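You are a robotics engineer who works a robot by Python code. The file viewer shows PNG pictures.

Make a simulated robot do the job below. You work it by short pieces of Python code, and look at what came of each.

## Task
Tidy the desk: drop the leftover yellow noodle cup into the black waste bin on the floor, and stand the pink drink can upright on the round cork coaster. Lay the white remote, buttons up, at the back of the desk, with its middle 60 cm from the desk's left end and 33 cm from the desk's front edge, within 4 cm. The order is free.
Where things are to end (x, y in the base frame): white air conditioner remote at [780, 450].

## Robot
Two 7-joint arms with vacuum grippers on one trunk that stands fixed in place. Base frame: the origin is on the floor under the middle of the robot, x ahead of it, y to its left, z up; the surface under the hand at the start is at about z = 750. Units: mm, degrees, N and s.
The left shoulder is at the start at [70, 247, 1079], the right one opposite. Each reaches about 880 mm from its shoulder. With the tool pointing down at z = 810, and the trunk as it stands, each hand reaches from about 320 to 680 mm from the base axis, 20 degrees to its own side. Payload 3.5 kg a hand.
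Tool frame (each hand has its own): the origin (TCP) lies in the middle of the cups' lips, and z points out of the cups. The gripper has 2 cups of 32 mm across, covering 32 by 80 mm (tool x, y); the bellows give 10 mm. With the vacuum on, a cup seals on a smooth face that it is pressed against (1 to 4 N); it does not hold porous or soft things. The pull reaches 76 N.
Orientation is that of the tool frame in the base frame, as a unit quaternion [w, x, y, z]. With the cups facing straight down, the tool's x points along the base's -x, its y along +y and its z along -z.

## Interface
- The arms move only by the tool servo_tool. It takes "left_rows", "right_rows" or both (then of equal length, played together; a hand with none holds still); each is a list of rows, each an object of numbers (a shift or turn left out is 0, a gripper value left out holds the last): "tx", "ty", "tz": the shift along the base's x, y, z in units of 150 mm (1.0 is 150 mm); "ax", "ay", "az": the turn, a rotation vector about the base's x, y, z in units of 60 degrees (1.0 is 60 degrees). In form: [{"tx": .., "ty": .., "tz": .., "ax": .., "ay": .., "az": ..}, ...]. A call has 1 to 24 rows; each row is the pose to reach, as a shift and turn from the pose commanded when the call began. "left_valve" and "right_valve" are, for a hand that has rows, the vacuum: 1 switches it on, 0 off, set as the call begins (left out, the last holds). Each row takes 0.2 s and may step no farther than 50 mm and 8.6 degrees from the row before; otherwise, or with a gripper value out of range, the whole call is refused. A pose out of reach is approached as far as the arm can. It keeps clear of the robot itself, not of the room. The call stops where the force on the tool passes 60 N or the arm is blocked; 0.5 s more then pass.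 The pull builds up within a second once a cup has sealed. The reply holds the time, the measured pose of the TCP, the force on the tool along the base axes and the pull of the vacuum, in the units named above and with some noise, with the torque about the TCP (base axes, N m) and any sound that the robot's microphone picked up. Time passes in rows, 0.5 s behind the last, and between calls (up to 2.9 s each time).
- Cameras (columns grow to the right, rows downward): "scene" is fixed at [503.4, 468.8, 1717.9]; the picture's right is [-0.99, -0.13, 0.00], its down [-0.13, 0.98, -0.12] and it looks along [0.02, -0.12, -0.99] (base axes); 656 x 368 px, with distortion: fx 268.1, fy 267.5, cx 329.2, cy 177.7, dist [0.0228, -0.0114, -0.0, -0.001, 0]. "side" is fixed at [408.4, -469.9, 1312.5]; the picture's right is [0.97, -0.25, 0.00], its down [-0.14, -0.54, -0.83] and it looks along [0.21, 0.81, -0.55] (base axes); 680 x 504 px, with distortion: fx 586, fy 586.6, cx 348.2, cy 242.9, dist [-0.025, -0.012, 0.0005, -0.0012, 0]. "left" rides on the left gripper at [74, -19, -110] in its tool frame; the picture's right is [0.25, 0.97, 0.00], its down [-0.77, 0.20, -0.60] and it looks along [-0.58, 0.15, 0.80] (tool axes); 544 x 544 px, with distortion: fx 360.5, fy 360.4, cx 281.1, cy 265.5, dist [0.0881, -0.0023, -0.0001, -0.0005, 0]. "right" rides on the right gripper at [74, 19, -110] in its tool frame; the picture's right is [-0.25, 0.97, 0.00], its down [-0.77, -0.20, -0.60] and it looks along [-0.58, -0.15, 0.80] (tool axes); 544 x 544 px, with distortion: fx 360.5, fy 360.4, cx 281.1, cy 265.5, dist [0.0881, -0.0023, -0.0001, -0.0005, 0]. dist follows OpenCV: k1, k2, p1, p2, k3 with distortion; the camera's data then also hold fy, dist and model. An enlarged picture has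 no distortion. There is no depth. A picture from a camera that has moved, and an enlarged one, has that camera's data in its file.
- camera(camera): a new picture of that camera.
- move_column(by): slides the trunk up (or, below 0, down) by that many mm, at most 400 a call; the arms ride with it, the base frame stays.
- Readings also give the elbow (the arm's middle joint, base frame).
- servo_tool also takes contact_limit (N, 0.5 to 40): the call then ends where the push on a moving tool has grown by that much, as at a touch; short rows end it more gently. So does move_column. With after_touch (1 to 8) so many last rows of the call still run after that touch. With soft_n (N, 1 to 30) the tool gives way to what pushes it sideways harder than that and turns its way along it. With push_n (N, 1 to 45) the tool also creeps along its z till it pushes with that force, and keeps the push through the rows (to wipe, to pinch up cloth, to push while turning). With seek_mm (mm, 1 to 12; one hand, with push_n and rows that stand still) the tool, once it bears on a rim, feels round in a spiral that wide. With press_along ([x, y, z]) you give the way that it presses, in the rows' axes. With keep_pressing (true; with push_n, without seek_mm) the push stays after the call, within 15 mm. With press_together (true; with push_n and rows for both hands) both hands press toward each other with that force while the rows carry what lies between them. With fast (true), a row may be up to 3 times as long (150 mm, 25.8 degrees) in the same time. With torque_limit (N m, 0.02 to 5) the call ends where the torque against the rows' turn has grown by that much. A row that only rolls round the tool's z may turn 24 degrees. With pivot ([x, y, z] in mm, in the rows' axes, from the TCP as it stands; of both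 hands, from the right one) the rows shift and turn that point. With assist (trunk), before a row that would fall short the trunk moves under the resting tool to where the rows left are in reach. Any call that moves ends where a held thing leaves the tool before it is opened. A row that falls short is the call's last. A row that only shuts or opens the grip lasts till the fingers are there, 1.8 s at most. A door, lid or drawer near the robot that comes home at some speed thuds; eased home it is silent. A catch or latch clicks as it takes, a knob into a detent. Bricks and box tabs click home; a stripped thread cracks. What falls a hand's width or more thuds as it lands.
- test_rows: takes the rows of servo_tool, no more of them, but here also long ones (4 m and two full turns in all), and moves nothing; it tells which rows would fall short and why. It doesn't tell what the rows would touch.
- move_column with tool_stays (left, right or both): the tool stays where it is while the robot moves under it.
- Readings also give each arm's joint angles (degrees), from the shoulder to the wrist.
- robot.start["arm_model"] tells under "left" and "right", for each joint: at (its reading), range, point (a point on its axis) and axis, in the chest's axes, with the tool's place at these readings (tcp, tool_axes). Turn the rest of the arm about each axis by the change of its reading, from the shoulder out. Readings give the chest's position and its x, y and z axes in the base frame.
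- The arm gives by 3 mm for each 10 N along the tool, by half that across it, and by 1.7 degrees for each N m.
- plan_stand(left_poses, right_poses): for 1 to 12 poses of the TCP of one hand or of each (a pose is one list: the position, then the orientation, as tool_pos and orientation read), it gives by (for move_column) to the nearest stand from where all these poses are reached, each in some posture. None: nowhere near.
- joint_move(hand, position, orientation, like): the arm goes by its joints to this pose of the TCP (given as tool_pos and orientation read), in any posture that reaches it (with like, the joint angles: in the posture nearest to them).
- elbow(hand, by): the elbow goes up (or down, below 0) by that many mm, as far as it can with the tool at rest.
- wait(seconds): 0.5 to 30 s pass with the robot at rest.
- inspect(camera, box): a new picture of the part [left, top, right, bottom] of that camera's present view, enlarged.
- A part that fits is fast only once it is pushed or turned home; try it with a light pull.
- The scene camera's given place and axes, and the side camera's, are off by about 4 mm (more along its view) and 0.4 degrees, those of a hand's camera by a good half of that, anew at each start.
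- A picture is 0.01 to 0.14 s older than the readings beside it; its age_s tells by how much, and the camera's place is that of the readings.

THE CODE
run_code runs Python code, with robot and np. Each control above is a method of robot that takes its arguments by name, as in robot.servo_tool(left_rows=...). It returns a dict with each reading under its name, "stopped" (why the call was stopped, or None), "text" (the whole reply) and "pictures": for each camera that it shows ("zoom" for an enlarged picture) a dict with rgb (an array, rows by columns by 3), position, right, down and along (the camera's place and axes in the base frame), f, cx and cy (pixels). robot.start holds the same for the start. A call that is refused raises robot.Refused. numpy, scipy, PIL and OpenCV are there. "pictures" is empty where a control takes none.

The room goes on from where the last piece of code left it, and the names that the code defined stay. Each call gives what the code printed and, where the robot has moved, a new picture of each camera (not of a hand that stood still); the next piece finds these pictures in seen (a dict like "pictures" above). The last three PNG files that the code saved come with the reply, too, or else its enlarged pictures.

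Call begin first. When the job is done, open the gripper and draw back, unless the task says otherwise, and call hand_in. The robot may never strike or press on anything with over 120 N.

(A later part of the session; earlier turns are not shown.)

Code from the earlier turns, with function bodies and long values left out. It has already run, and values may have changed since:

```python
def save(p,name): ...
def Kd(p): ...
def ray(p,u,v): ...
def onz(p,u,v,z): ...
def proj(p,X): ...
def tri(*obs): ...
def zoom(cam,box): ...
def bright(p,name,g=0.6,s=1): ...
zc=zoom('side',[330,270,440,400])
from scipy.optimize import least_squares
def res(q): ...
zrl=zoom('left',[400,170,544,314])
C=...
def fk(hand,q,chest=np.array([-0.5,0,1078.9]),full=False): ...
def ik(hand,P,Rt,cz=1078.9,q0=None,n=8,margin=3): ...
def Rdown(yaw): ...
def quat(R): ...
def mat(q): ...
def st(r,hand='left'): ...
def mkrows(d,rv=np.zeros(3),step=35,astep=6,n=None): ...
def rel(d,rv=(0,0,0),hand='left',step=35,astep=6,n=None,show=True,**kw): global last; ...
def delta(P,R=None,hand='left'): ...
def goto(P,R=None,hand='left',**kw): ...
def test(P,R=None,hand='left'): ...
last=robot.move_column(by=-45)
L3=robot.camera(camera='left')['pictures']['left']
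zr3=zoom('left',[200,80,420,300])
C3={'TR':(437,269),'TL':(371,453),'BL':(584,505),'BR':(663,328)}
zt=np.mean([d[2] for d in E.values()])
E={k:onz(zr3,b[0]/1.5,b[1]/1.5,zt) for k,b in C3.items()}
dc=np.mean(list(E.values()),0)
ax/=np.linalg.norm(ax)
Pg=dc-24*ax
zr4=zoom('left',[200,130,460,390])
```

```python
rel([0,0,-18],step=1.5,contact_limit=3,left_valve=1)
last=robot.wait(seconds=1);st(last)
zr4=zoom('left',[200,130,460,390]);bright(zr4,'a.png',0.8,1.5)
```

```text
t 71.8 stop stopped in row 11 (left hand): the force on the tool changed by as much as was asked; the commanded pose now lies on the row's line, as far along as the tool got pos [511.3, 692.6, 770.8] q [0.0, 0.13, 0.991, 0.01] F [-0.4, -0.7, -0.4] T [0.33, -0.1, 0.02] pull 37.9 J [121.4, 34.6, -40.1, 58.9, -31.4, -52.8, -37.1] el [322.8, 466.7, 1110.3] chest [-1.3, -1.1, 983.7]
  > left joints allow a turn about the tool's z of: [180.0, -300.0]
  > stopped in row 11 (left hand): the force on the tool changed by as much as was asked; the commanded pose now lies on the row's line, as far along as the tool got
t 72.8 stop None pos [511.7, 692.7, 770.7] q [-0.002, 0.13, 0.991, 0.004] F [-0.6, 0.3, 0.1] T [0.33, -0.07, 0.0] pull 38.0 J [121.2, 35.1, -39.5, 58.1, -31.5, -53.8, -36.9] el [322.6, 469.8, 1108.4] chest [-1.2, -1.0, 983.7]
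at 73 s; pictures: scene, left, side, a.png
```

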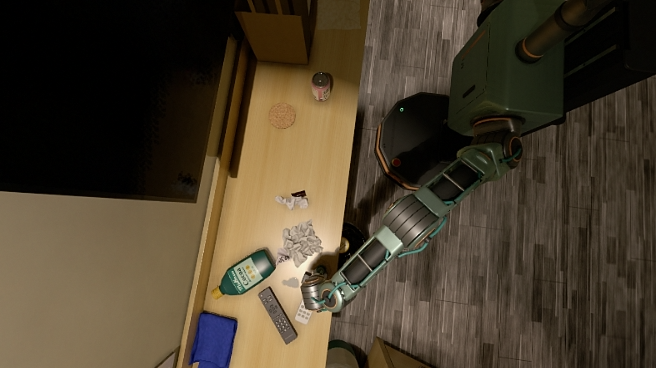

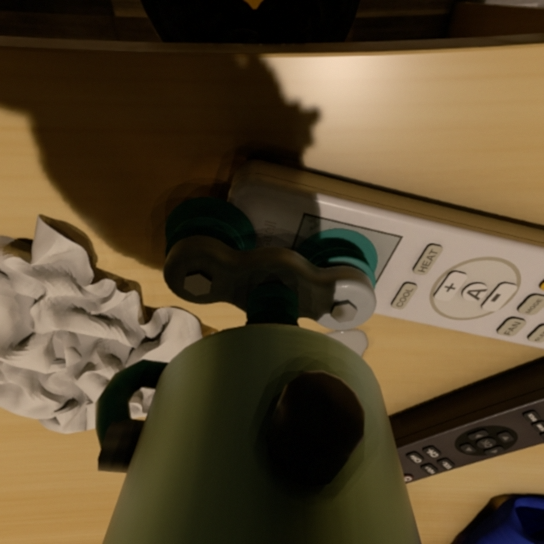

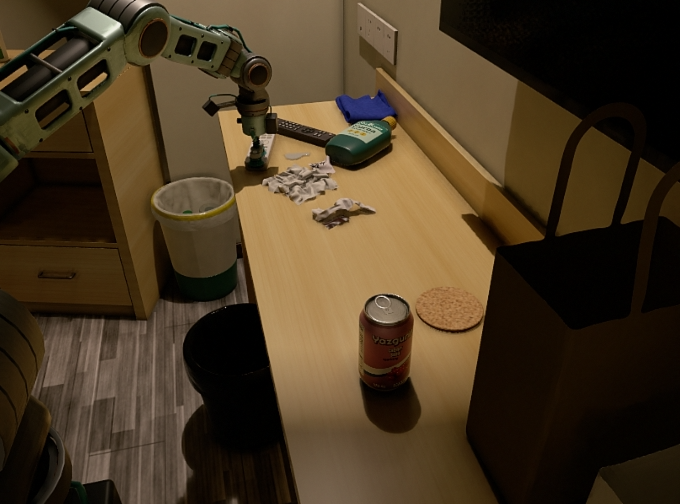

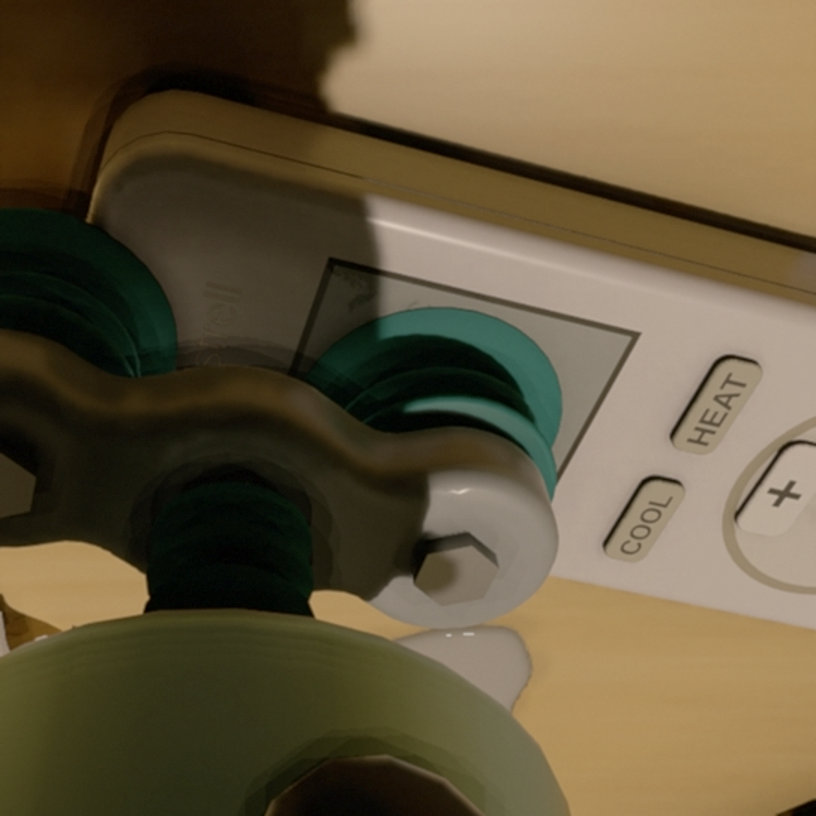

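```python
rel([0,0,25],step=4)
last=robot.wait(seconds=1);st(last)
zz=zoom('side',[220,100,310,190]);bright(zz,'a.png',0.7,1.3)
```

```text
t 74.5 stop None pos [510.8, 691.4, 796.0] q [0.002, 0.134, 0.991, 0.003] F [-0.4, 0.2, -0.2] T [0.36, -0.09, 0.0] pull 37.8 J [124.3, 34.8, -40.6, 58.1, -32.1, -56.3, -37.1] el [316.4, 466.3, 1122.9] chest [-1.2, -1.0, 983.7]
  > left joints allow a turn about the tool's z of: [180.0, -300.0]
t 75.5 stop None pos [510.9, 691.3, 795.8] q [0.002, 0.134, 0.991, 0.003] F [0.0, -0.5, -0.3] T [0.31, -0.08, 0.01] pull 37.6 J [124.2, 34.8, -40.6, 58.1, -32.1, -56.3, -37.1] el [316.4, 466.3, 1122.9] chest [-1.2, -1.0, 983.7]
at 76 s; pictures: scene, left, side, a.png
```

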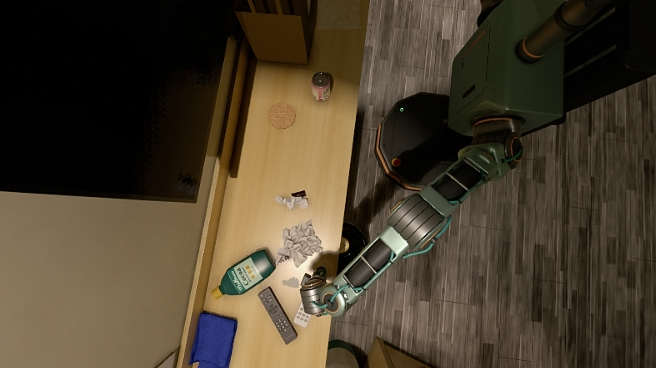

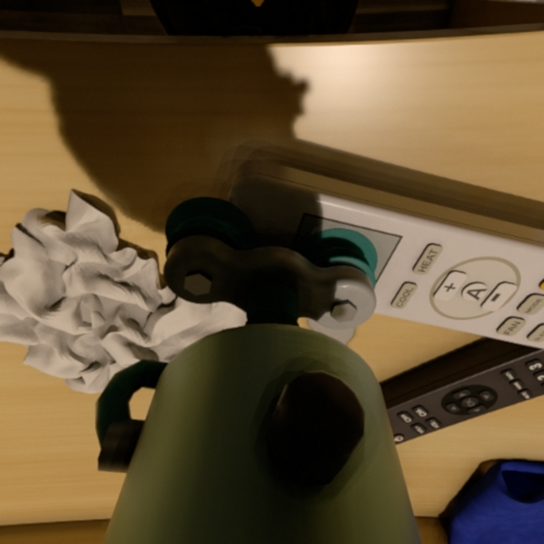

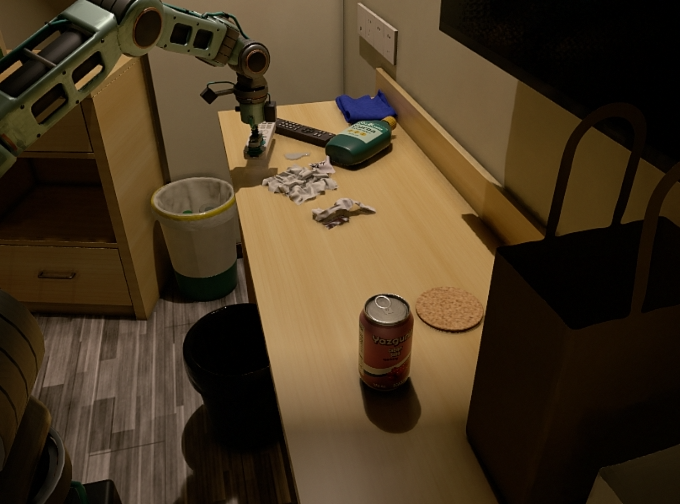

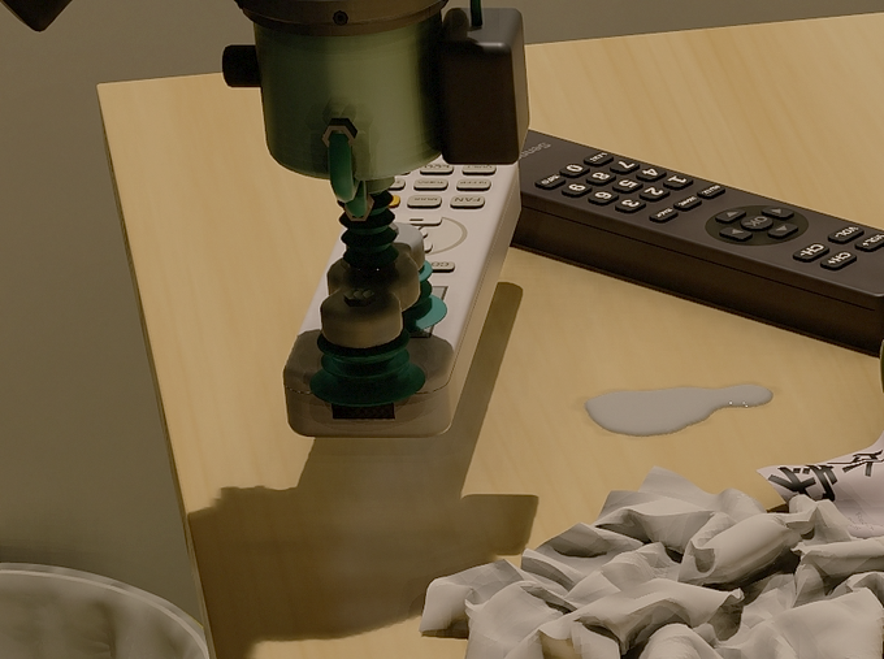

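```python
goto([511,680,850],step=15)
goto([580,470,850],Rdown(-40),step=20,astep=4)
for P in ([700,400,820],[715,405,790],[718,407,771],[725,412,771],[730,415,771]):
    print(P,end=' ');test(P,Rdown(-55))
```

```text
t 76.8 stop None pos [509.6, 679.7, 851.0] q [0.0, 0.134, 0.991, 0.001] F [0.3, -0.2, -0.5] T [0.33, -0.08, 0.02] pull 38.0 J [130.8, 31.9, -43.2, 60.4, -32.6, -60.6, -36.3] el [304.5, 454.4, 1158.7] chest [-1.2, -1.1, 983.7]
  > left joints allow a turn about the tool's z of: [180.0, -300.0]
t 79.8 stop None pos [581.3, 471.7, 847.1] q [-0.001, 0.34, 0.94, -0.002] F [0.1, 0.3, -0.7] T [0.26, -0.2, 0.03] pull 37.9 J [131.2, 7.5, -37.4, 79.3, -37.1, -49.8, -41.2] el [350.4, 312.2, 1197.7] chest [-1.2, -0.8, 983.7]
  > left joints allow a turn about the tool's z of: [150.0, -280.0]
[700, 400, 820] every row is in reach
[715, 405, 790] every row is in reach
[718, 407, 771] every row is in reach
[725, 412, 771] every row is in reach
[730, 415, 771] every row is in reach
at 80 s; pictures: scene, left, side
```

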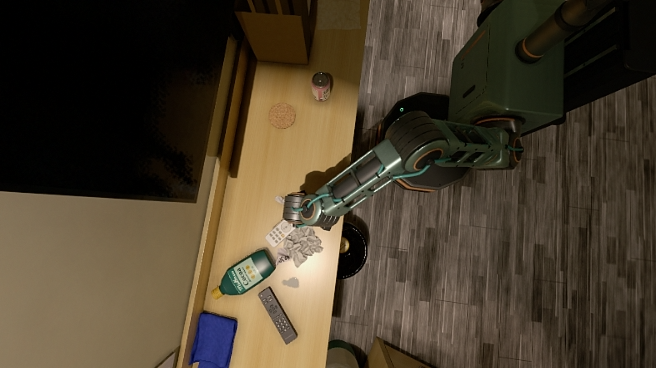

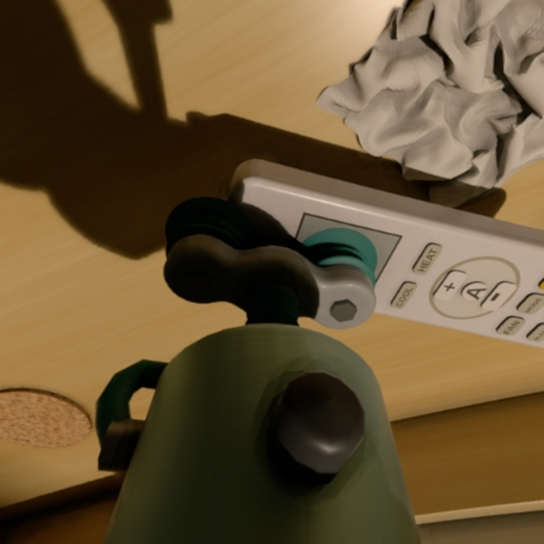

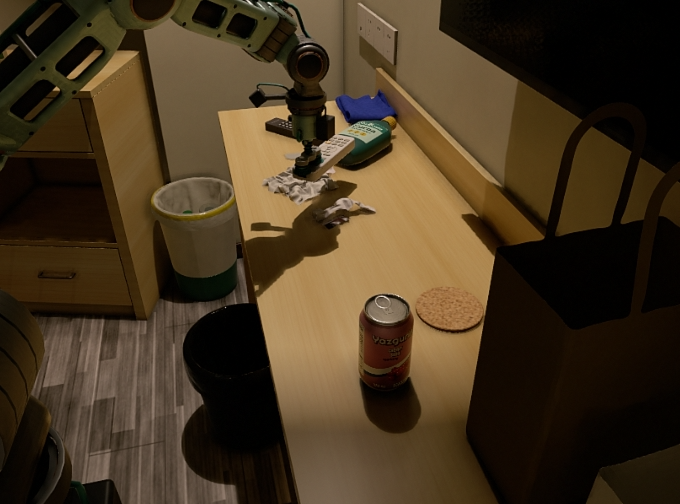

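```python
goto([690,400,820],Rdown(-53),step=20,astep=4)
goto([722,408,800],Rdown(-53),step=10,contact_limit=6)
zz=zoom('side',[300,130,500,280]);bright(zz,'a.png',0.7,1.3)
zs2=zoom('scene',[190,150,330,250]);bright(zs2,'b.png',0.7,1.5)
```

```text
t 81.7 stop None pos [691.7, 400.3, 824.2] q [0.002, 0.446, 0.895, -0.001] F [-1.2, 1.1, -0.7] T [0.21, -0.27, 0.01] pull 38.2 J [116.9, 9.8, -22.3, 50.4, -36.0, -62.6, -38.9] el [393.3, 320.6, 1114.9] chest [-1.2, -1.0, 983.7]
  > left joints allow a turn about the tool's z of: [170.0, -300.0]
t 84.3 stop None pos [720.2, 407.4, 798.9] q [-0.001, 0.449, 0.894, 0.001] F [0.8, -0.3, -0.8] T [0.21, -0.26, 0.04] pull 37.7 J [107.2, 13.7, -14.7, 33.7, -31.3, -70.6, -40.8] el [409.6, 338.3, 1056.6] chest [-1.3, -1.1, 983.7]
  > left joints allow a turn about the tool's z of: [150.0, -280.0]
at 84 s; pictures: scene, left, side, a.png, b.png
```

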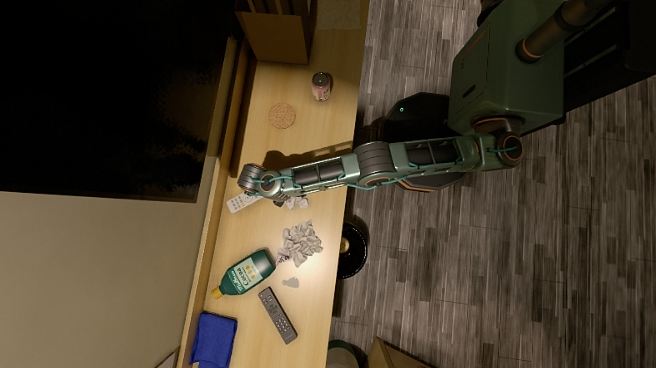

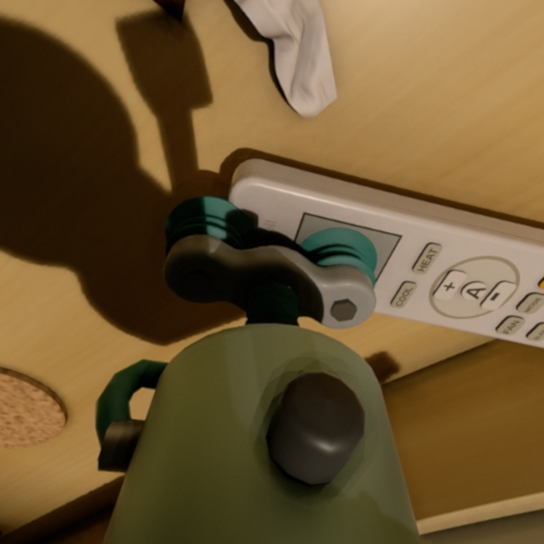

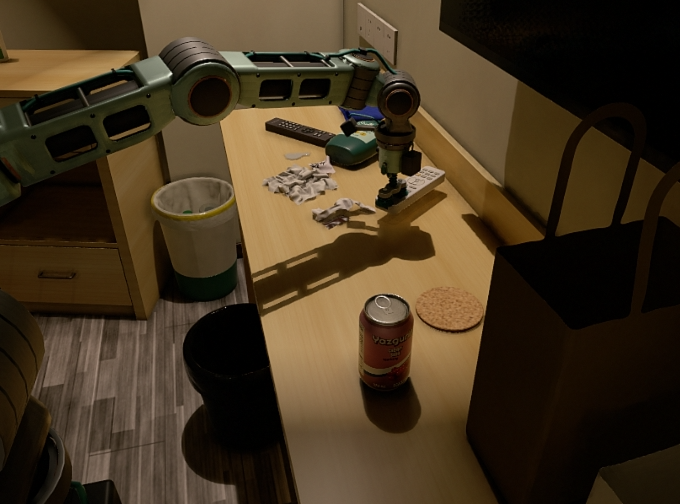

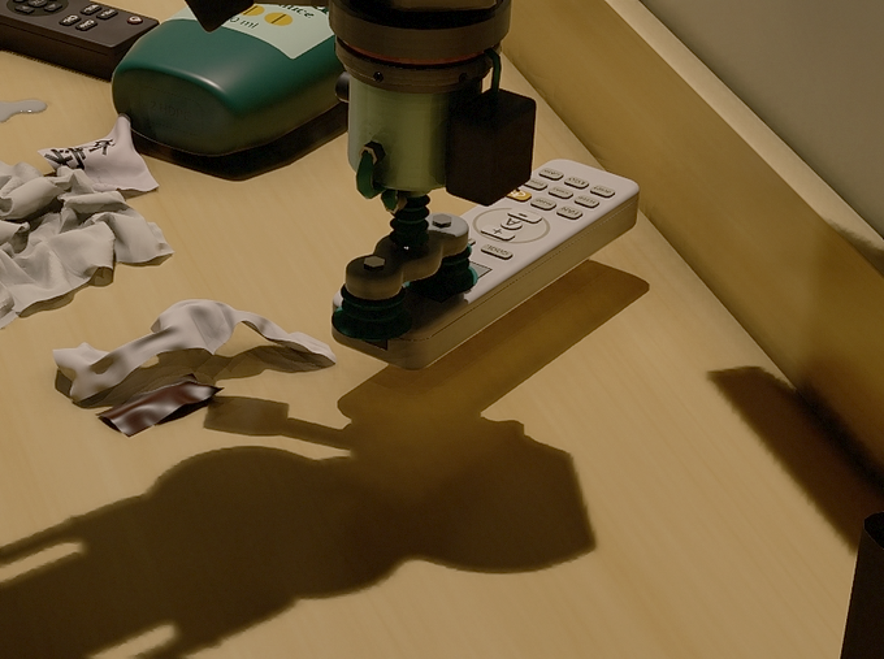

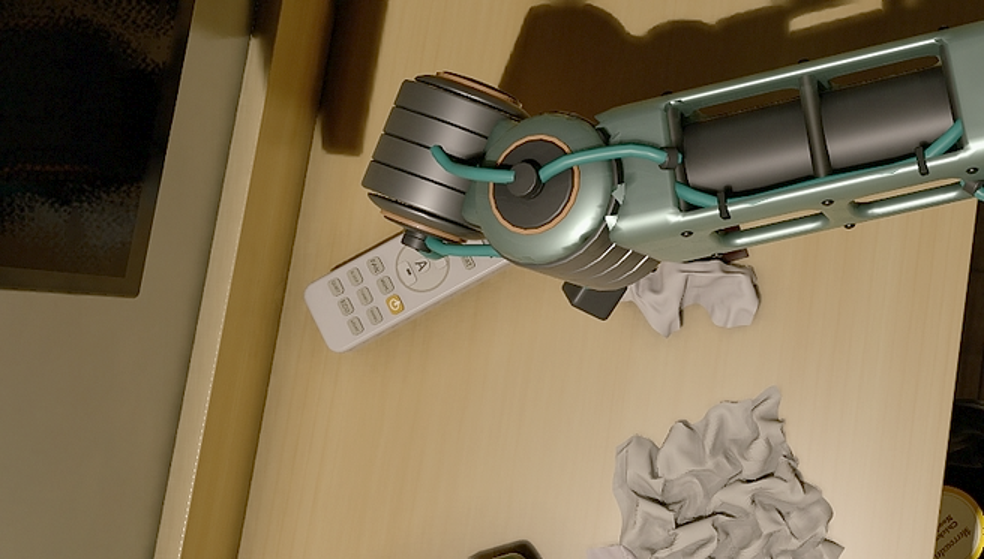

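```python
print(onz(zs2,318/1.5,320/1.5,799),onz(zs2,304/1.5,292/1.5,799))
goto([724,410,780],Rdown(-53),step=5,contact_limit=4)
rel([0,0,-15],step=1.2,contact_limit=3)
last=robot.wait(seconds=1);st(last)
zz=zoom('side',[340,150,480,255]);bright(zz,'a.png',0.7,1.3)
```

```text
[842.52290496 498.74776353 799.        ] [853.92888284 483.0535483  799.        ]
t 85.6 stop None pos [723.9, 409.5, 778.9] q [0.0, 0.444, 0.896, -0.001] F [-0.3, 0.0, -1.0] T [0.24, -0.28, 0.05] pull 37.7 J [104.4, 14.3, -13.5, 31.4, -29.9, -70.3, -41.4] el [412.6, 342.3, 1041.5] chest [-1.2, -1.0, 983.7]
  > left joints allow a turn about the tool's z of: [140.0, -280.0]
t 88.2 stop stopped in row 10 (left hand): the force on the tool changed by as much as was asked; the commanded pose now lies on the row's line, as far along as the tool got pos [724.9, 409.9, 771.4] q [0.001, 0.445, 0.896, 0.001] F [0.0, -1.3, 0.5] T [0.35, -0.39, 0.03] pull 38.3 J [103.5, 14.2, -13.4, 30.7, -29.5, -69.8, -41.6] el [411.8, 342.2, 1033.5] chest [-1.4, -1.2, 983.7]
  > left joints allow a turn about the tool's z of: [140.0, -280.0]
  > stopped in row 10 (left hand): the force on the tool changed by as much as was asked; the commanded pose now lies on the row's line, as far along as the tool got
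t 89.2 stop None pos [723.9, 408.7, 771.3] q [0.001, 0.445, 0.896, 0.001] F [-0.2, 0.4, 0.2] T [0.3, -0.38, 0.04] pull 38.1 J [103.7, 14.2, -13.7, 31.2, -29.8, -69.5, -41.5] el [413.6, 340.5, 1035.7] chest [-1.3, -1.1, 983.7]
at 89 s; pictures: scene, left, side, a.png
```

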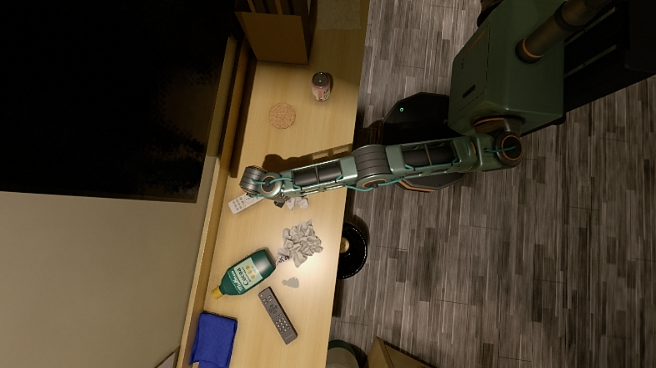

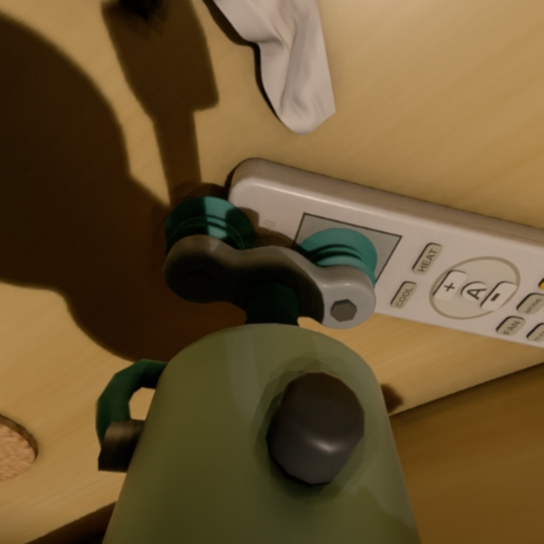

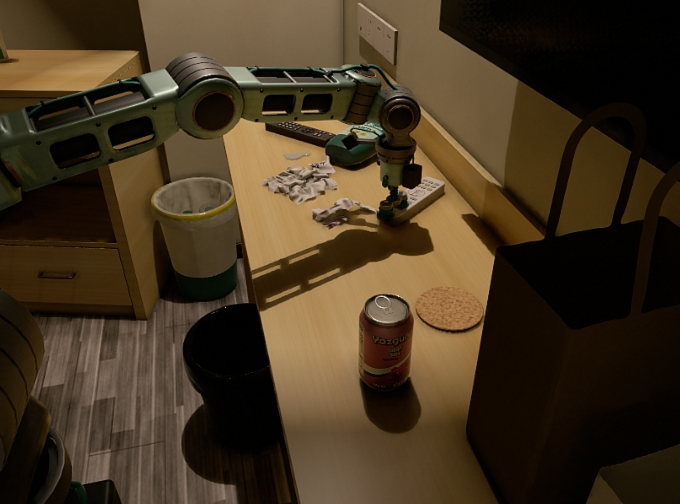

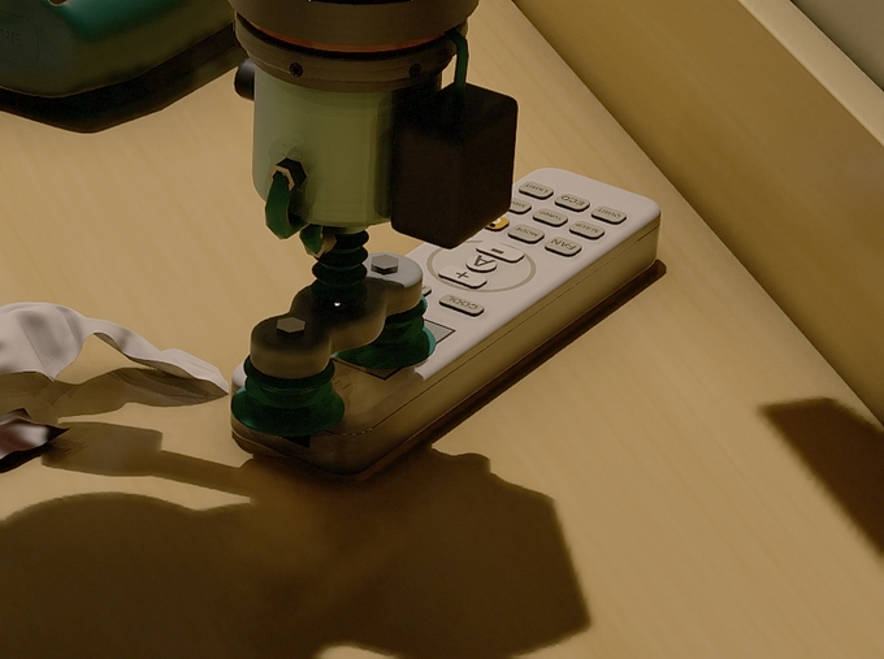

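```python
rel([0,0,0],n=3,left_valve=0)
rel([-3,0,25],step=6)
goto([620,360,900],Rdown(-40),step=25)
goto([560,250,960],Rdown(0),step=25)
zs3=zoom('scene',[200,150,310,240]);bright(zs3,'b.png',0.8,1.5)
zz=zoom('side',[340,150,480,255]);bright(zz,'a.png',0.7,1.3)
```

```text
t 91.2 stop None pos [724.2, 409.0, 771.1] q [0.001, 0.445, 0.896, 0.001] F [0.1, -0.3, 0.4] T [-0.02, 0.0, -0.02] pull 0.1 J [103.7, 14.2, -13.7, 31.1, -29.7, -69.6, -41.5] el [413.6, 340.5, 1035.7] chest [-1.1, -0.9, 983.7]
  > left joints allow a turn about the tool's z of: [140.0, -270.0]
t 92.7 stop None pos [721.9, 408.6, 795.8] q [0.001, 0.445, 0.896, 0.001] F [-1.2, 0.0, -0.2] T [-0.01, 0.02, 0.0] pull 0.0 J [107.0, 14.0, -14.5, 33.5, -30.8, -70.4, -41.0] el [410.6, 339.2, 1055.8] chest [-1.1, -0.9, 983.7]
  > left joints allow a turn about the tool's z of: [140.0, -280.0]
t 94.6 stop None pos [617.8, 359.6, 900.6] q [-0.001, 0.341, 0.94, 0.0] F [-0.1, -0.2, 0.4] T [0.0, 0.0, 0.0] pull 0.0 J [136.0, 0.2, -26.6, 77.1, -34.5, -57.2, -29.6] el [335.5, 261.8, 1219.1] chest [-1.3, -1.1, 983.7]
  > left joints allow a turn about the tool's z of: [170.0, -270.0]
t 96.4 stop None pos [560.1, 249.6, 958.9] q [0.001, 0.001, 1.0, 0.001] F [0.5, -0.5, 0.2] T [-0.01, -0.01, 0.02] pull 0.1 J [152.7, -6.4, -11.6, 93.3, -21.3, -58.7, 10.9] el [260.2, 211.2, 1285.5] chest [-1.3, -1.0, 983.7]
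  > left joints allow a turn about the tool's z of: [110.0, -210.0]
at 96 s; pictures: scene, left, side, b.png, a.png
```

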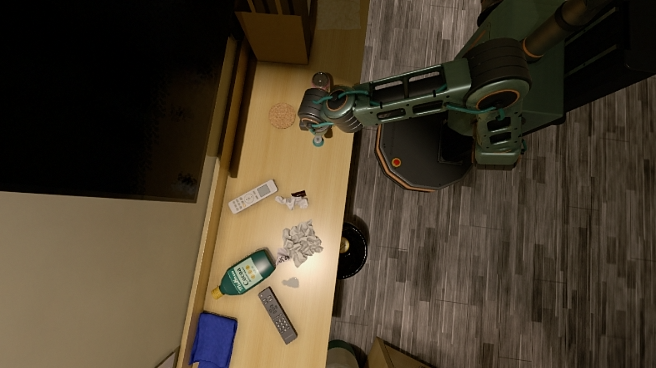

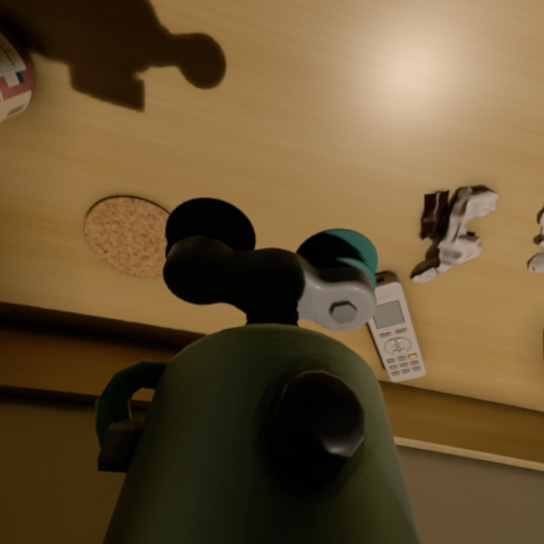

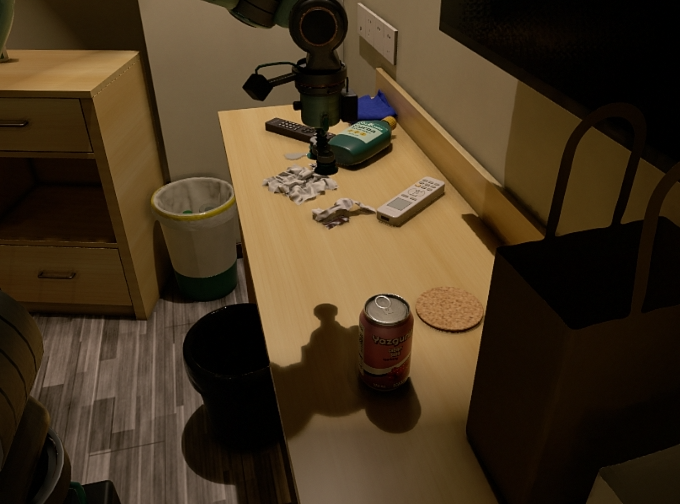

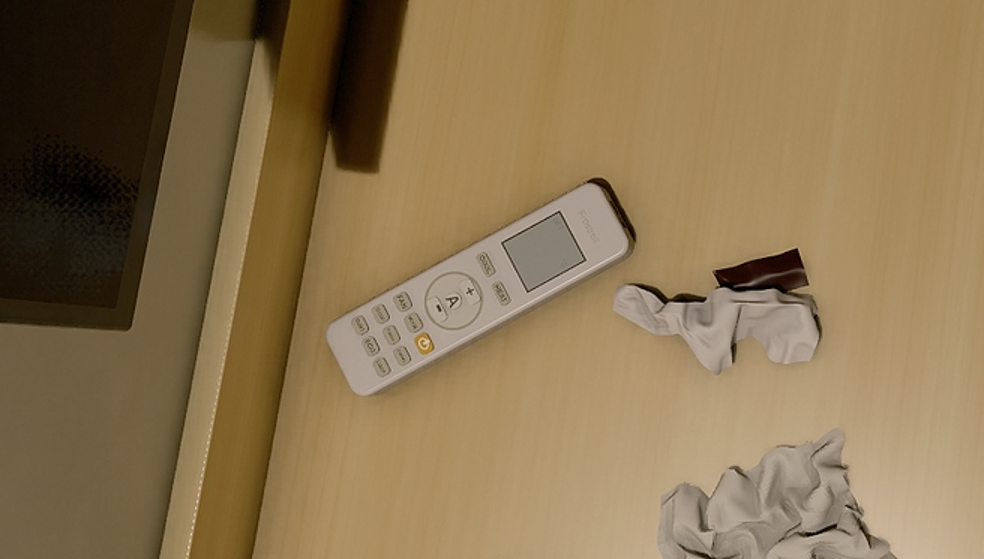

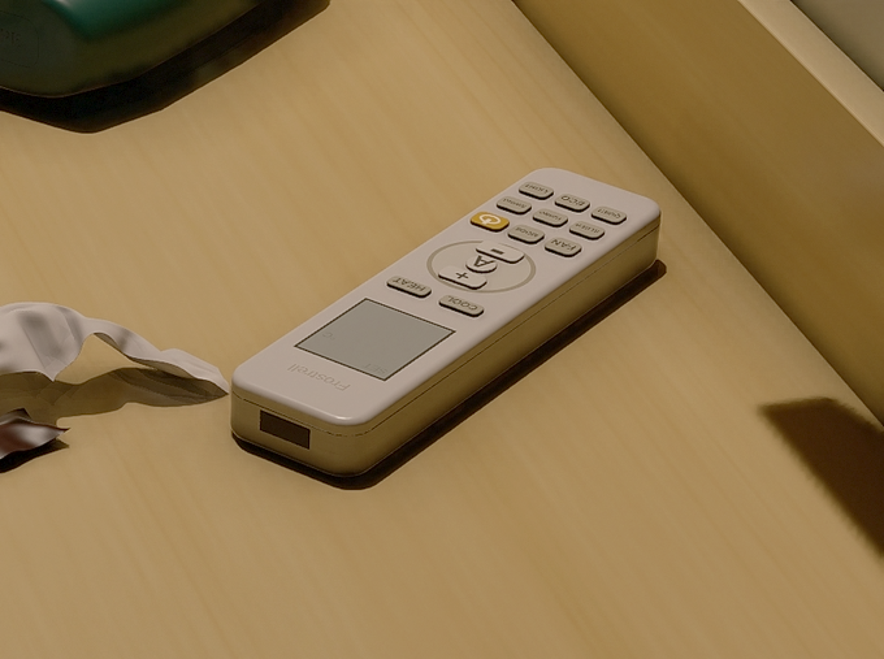

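```python
a=onz(zs3,612/1.5,212/1.5,771);b=onz(zs3,342/1.5,363/1.5,771);print('remote mid',(a+b)/2,np.linalg.norm(a-b))
L5=seen['left']
last=robot.move_column(by=60);st(last)
test([570,60,950],Rdown(-90))
goto([570,60,950],Rdown(-90),step=25)
L6=robot.camera(camera='left')['pictures']['left']
u,v=proj(L6,[590,38,865])[0];print(u,v)
zk=zoom('left',[int(u-80),int(v-80),int(u+80),int(v+80)]);bright(zk,'a.png',0.7,1.5)
```

```text
remote mid [776.25775631 450.96199505 771.        ] 173.2406634465461
t 97.7 stop None pos [561.2, 250.3, 1018.2] q [0.0, 0.002, 1.0, 0.0] F [-1.1, -0.2, -0.3] T [0.01, 0.06, 0.01] pull 0.1 J [152.6, -6.5, -11.9, 93.0, -22.0, -59.0, 11.2] el [260.8, 211.4, 1348.2] chest [0.4, -0.0, 1042.2]
every row is in reach
t 101.1 stop None pos [570.1, 58.8, 950.6] q [-0.002, 0.706, 0.709, 0.0] F [-0.4, -0.6, -0.4] T [-0.01, 0.01, 0.0] pull 0.1 J [144.9, -16.3, 9.6, 87.3, -12.8, -54.5, -61.9] el [290.6, 141.5, 1307.1] chest [0.2, -0.4, 1044.7]
  > left joints allow a turn about the tool's z of: [0.0, -280.0]
304.3879407334246 204.84600651159025
at 101 s; pictures: scene, right, left, side, a.png
```

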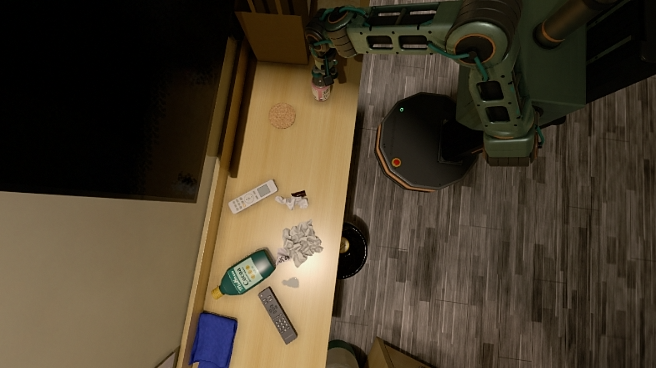

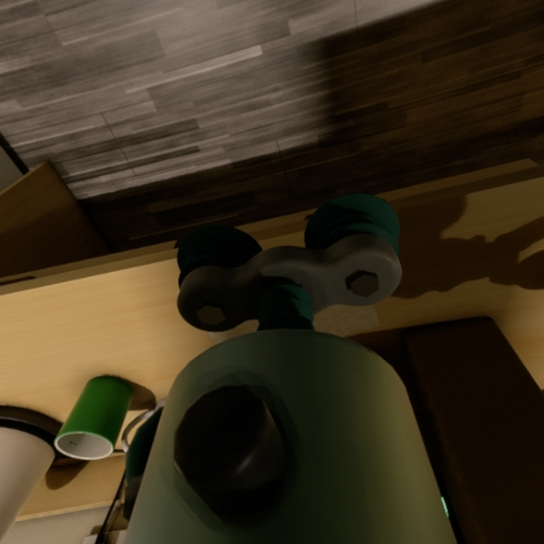

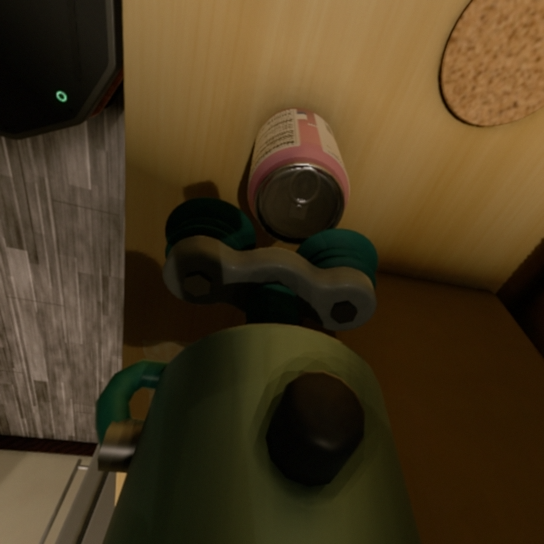

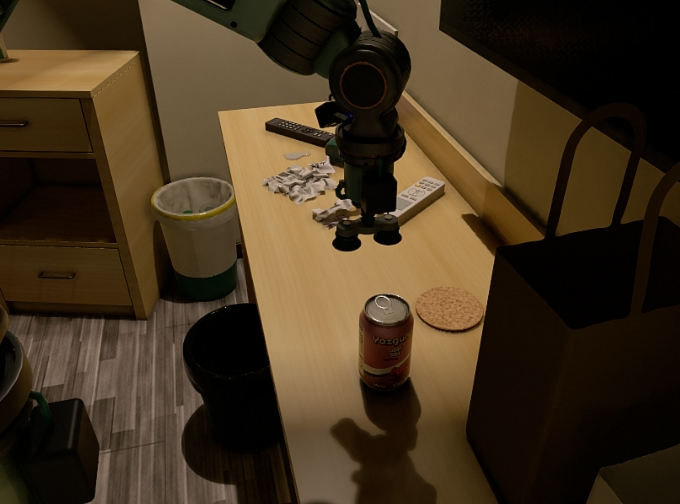

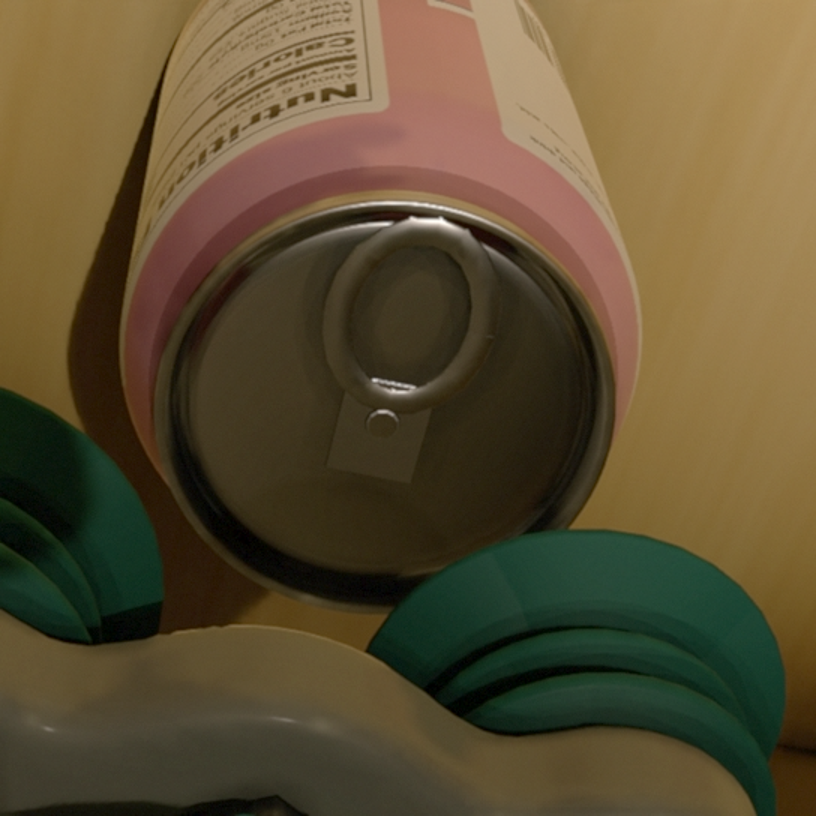

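```python
obsk=[(zk,u/1.5,v/1.5) for u,v in [(400,204),(275,228),(185,318),(160,420),(205,535),(300,597),(580,500),(610,400),(560,275),(480,222)]]
obss=[(zc,u,v) for u,v in [(345,92),(290,107),(259,150),(285,193),(350,208),(415,192),(438,152),(410,108)]]
obs=obsk+obss
f=least_squares(res,[588,38,865,26]);print(f.x,f.fun.round(1))
obs=obsk
for z in (863,866,869):
    g=least_squares(lambda q:res([q[0],q[1],z,q[2]]),[588,38,26]);print(z,g.x)
canc=f.x
goto([canc[0]-24,canc[1]+6,900],Rdown(-90),step=15)
L7=robot.camera(camera='left')['pictures']['left']
u,v=proj(L7,canc[:3])[0];print(u,v)
zk2=zoom('left',[int(u-100),int(v-100),int(u+100),int(v+100)]);bright(zk2,'a.png',0.7,1.5)
```

```text
[587.43841164  35.48093221 865.11428829  26.88504236] [-0.3  0.1 -0.4 -0.6 -0.4 -0.5 -0.6 -0.4 -0.4 -0.5  0.8 -0.4  0.4  1.5
 -0.   0.2  0.1  1.3]
863 [587.71878065  34.58828813  26.73165326]
866 [587.15294558  36.07627153  26.32415855]
869 [586.58711052  37.56425492  25.91666384]
t 102.3 stop None pos [561.8, 42.9, 900.7] q [0.0, 0.709, 0.706, -0.003] F [-0.4, -0.9, 0.2] T [0.0, -0.01, 0.0] pull 0.0 J [140.2, -15.3, 16.0, 89.2, -2.1, -48.6, -66.6] el [313.1, 145.2, 1287.8] chest [0.2, -0.4, 1044.3]
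  > left joints allow a turn about the tool's z of: [0.0, -280.0]
327.84303574015274 230.0818997956613
at 102 s; pictures: scene, left, side, a.png
```

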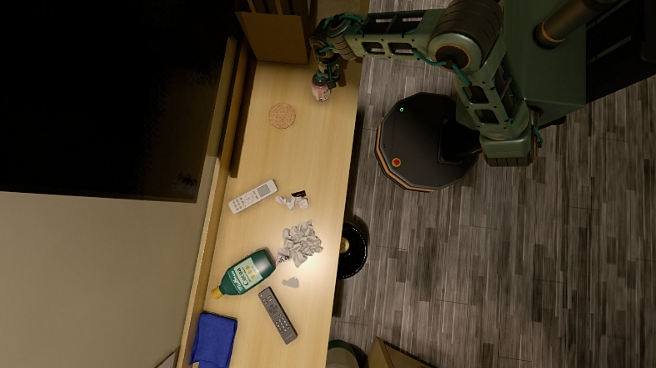

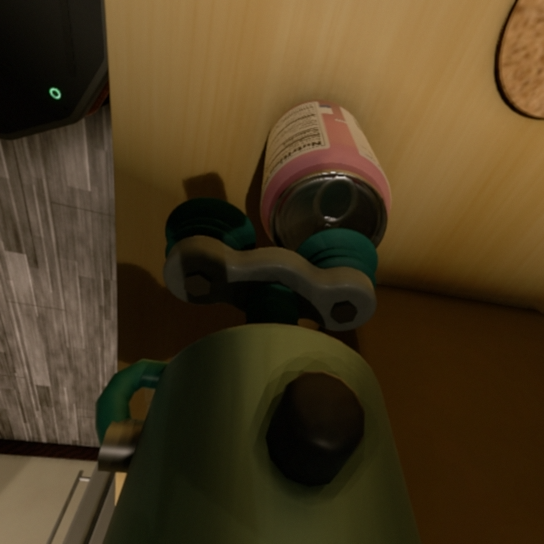

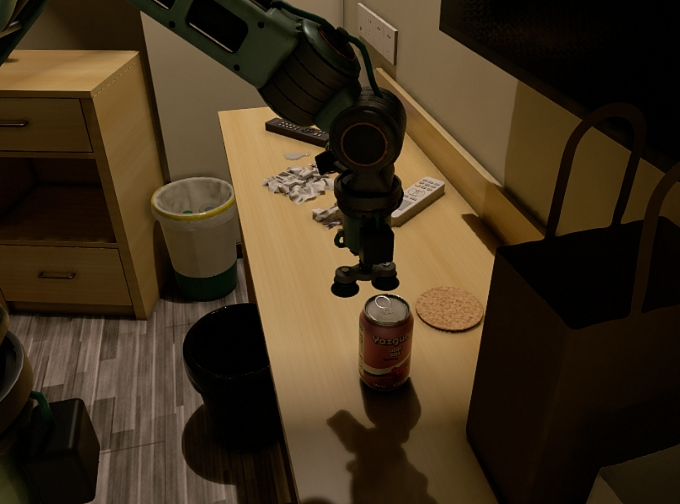

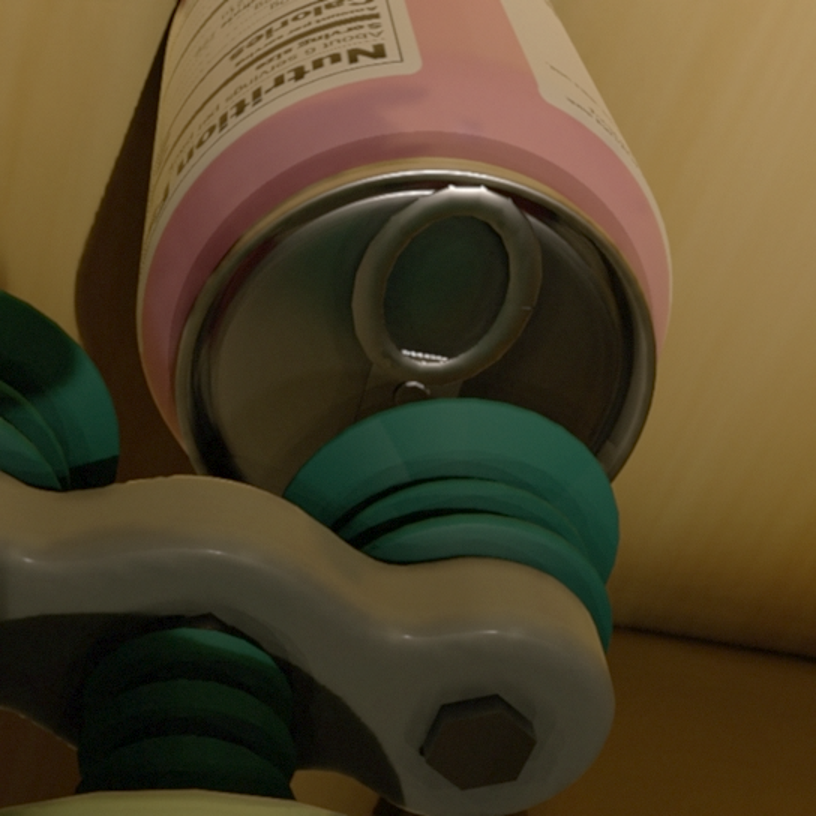

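```python
obs=[(zk2,u/1.5,v/1.5) for u,v in [(430,173),(300,203),(205,300),(180,380),(195,450),(625,470),(655,370),(635,275),(560,205)]]+obsk
g=least_squares(res,[588,38,865,26]);print(g.x,g.fun.round(1))
canc=g.x
lip=[(zk2,u/1.5,v/1.5) for u,v in [(287,494),(330,441),(390,408),(455,397),(530,412),(590,457),(619,525)]]
zt=last['left_tool_pos'][2]
obs=lip
g=least_squares(lambda q:res([q[0],q[1],zt,q[2]]),[588,38,16]);print(g.x,g.fun.round(1),np.array(last['left_tool_pos'])+mat(last['left_orientation'])@[0,24,0])
```

```text
[587.37935402  35.93207426 864.87432053  26.65106301] [ 0.6  1.   0.3  0.1 -0.7  0.3  0.   0.6  0.4 -0.6 -0.1 -0.4 -0.2  0.2
  0.3 -0.2 -0.3 -0.5 -0.7]
[584.26585037  42.11316876  15.61389335] [-0.1  0.   0.1  0.1 -0.1 -0.3  0.2] [585.79956849  42.79801883 900.59845034]
at 102 s; pictures: none, as the robot has not moved
```

```python
goto([564.9,36.3,880],Rdown(-90),step=8)
goto([564.9,36.3,874],Rdown(-90),step=3)
rel([0,0,-16],step=1.2,contact_limit=4,left_valve=1)
last=robot.wait(seconds=1);st(last)
zz=zoom('side',[320,240,460,400]);bright(zz,'a.png',0.6,1.3)
zk3=zoom('left',[230,150,450,370]);bright(zk3,'b.png',0.7,1.5)
```

```text
t 103.3 stop None pos [566.3, 34.3, 880.2] q [-0.001, 0.705, 0.709, 0.003] F [0.0, 0.0, 0.5] T [0.03, -0.03, -0.01] pull 0.0 J [137.8, -16.8, 15.8, 88.2, -1.5, -46.8, -65.8] el [320.3, 133.6, 1273.8] chest [0.3, -0.4, 1044.3]
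  > left joints allow a turn about the tool's z of: [0.0, -280.0]
t 104.3 stop None pos [565.4, 38.5, 874.3] q [0.003, 0.708, 0.706, 0.001] F [-0.1, 0.3, -0.5] T [-0.01, 0.0, 0.01] pull 0.1 J [137.1, -15.5, 17.6, 88.9, 1.7, -45.6, -68.2] el [327.8, 141.6, 1271.7] chest [0.3, 0.1, 1044.4]
  > left joints allow a turn about the tool's z of: [10.0, -280.0]
t 106.0 stop stopped in row 6 (left hand): the force on the tool changed by as much as was asked; the commanded pose now lies on the row's line, as far along as the tool got pos [565.2, 37.8, 866.5] q [0.01, 0.708, 0.706, 0.01] F [0.1, 0.1, 0.0] T [-0.01, -0.81, 0.0] pull 37.8 J [137.1, -15.8, 17.3, 90.2, 1.8, -43.0, -68.1] el [325.0, 139.6, 1272.9] chest [0.5, -0.2, 1044.4]
  > left joints allow a turn about the tool's z of: [10.0, -280.0]
  > stopped in row 6 (left hand): the force on the tool changed by as much as was asked; the commanded pose now lies on the row's line, as far along as the tool got
t 107.0 stop None pos [564.8, 37.5, 866.4] q [0.011, 0.708, 0.706, 0.009] F [-0.2, 0.1, -0.7] T [0.01, -0.8, 0.0] pull 37.4 J [137.1, -15.7, 17.4, 90.2, 1.7, -43.1, -68.1] el [324.9, 140.6, 1270.7] chest [0.5, -0.2, 1044.4]
at 107 s; pictures: scene, left, side, a.png, b.png
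```

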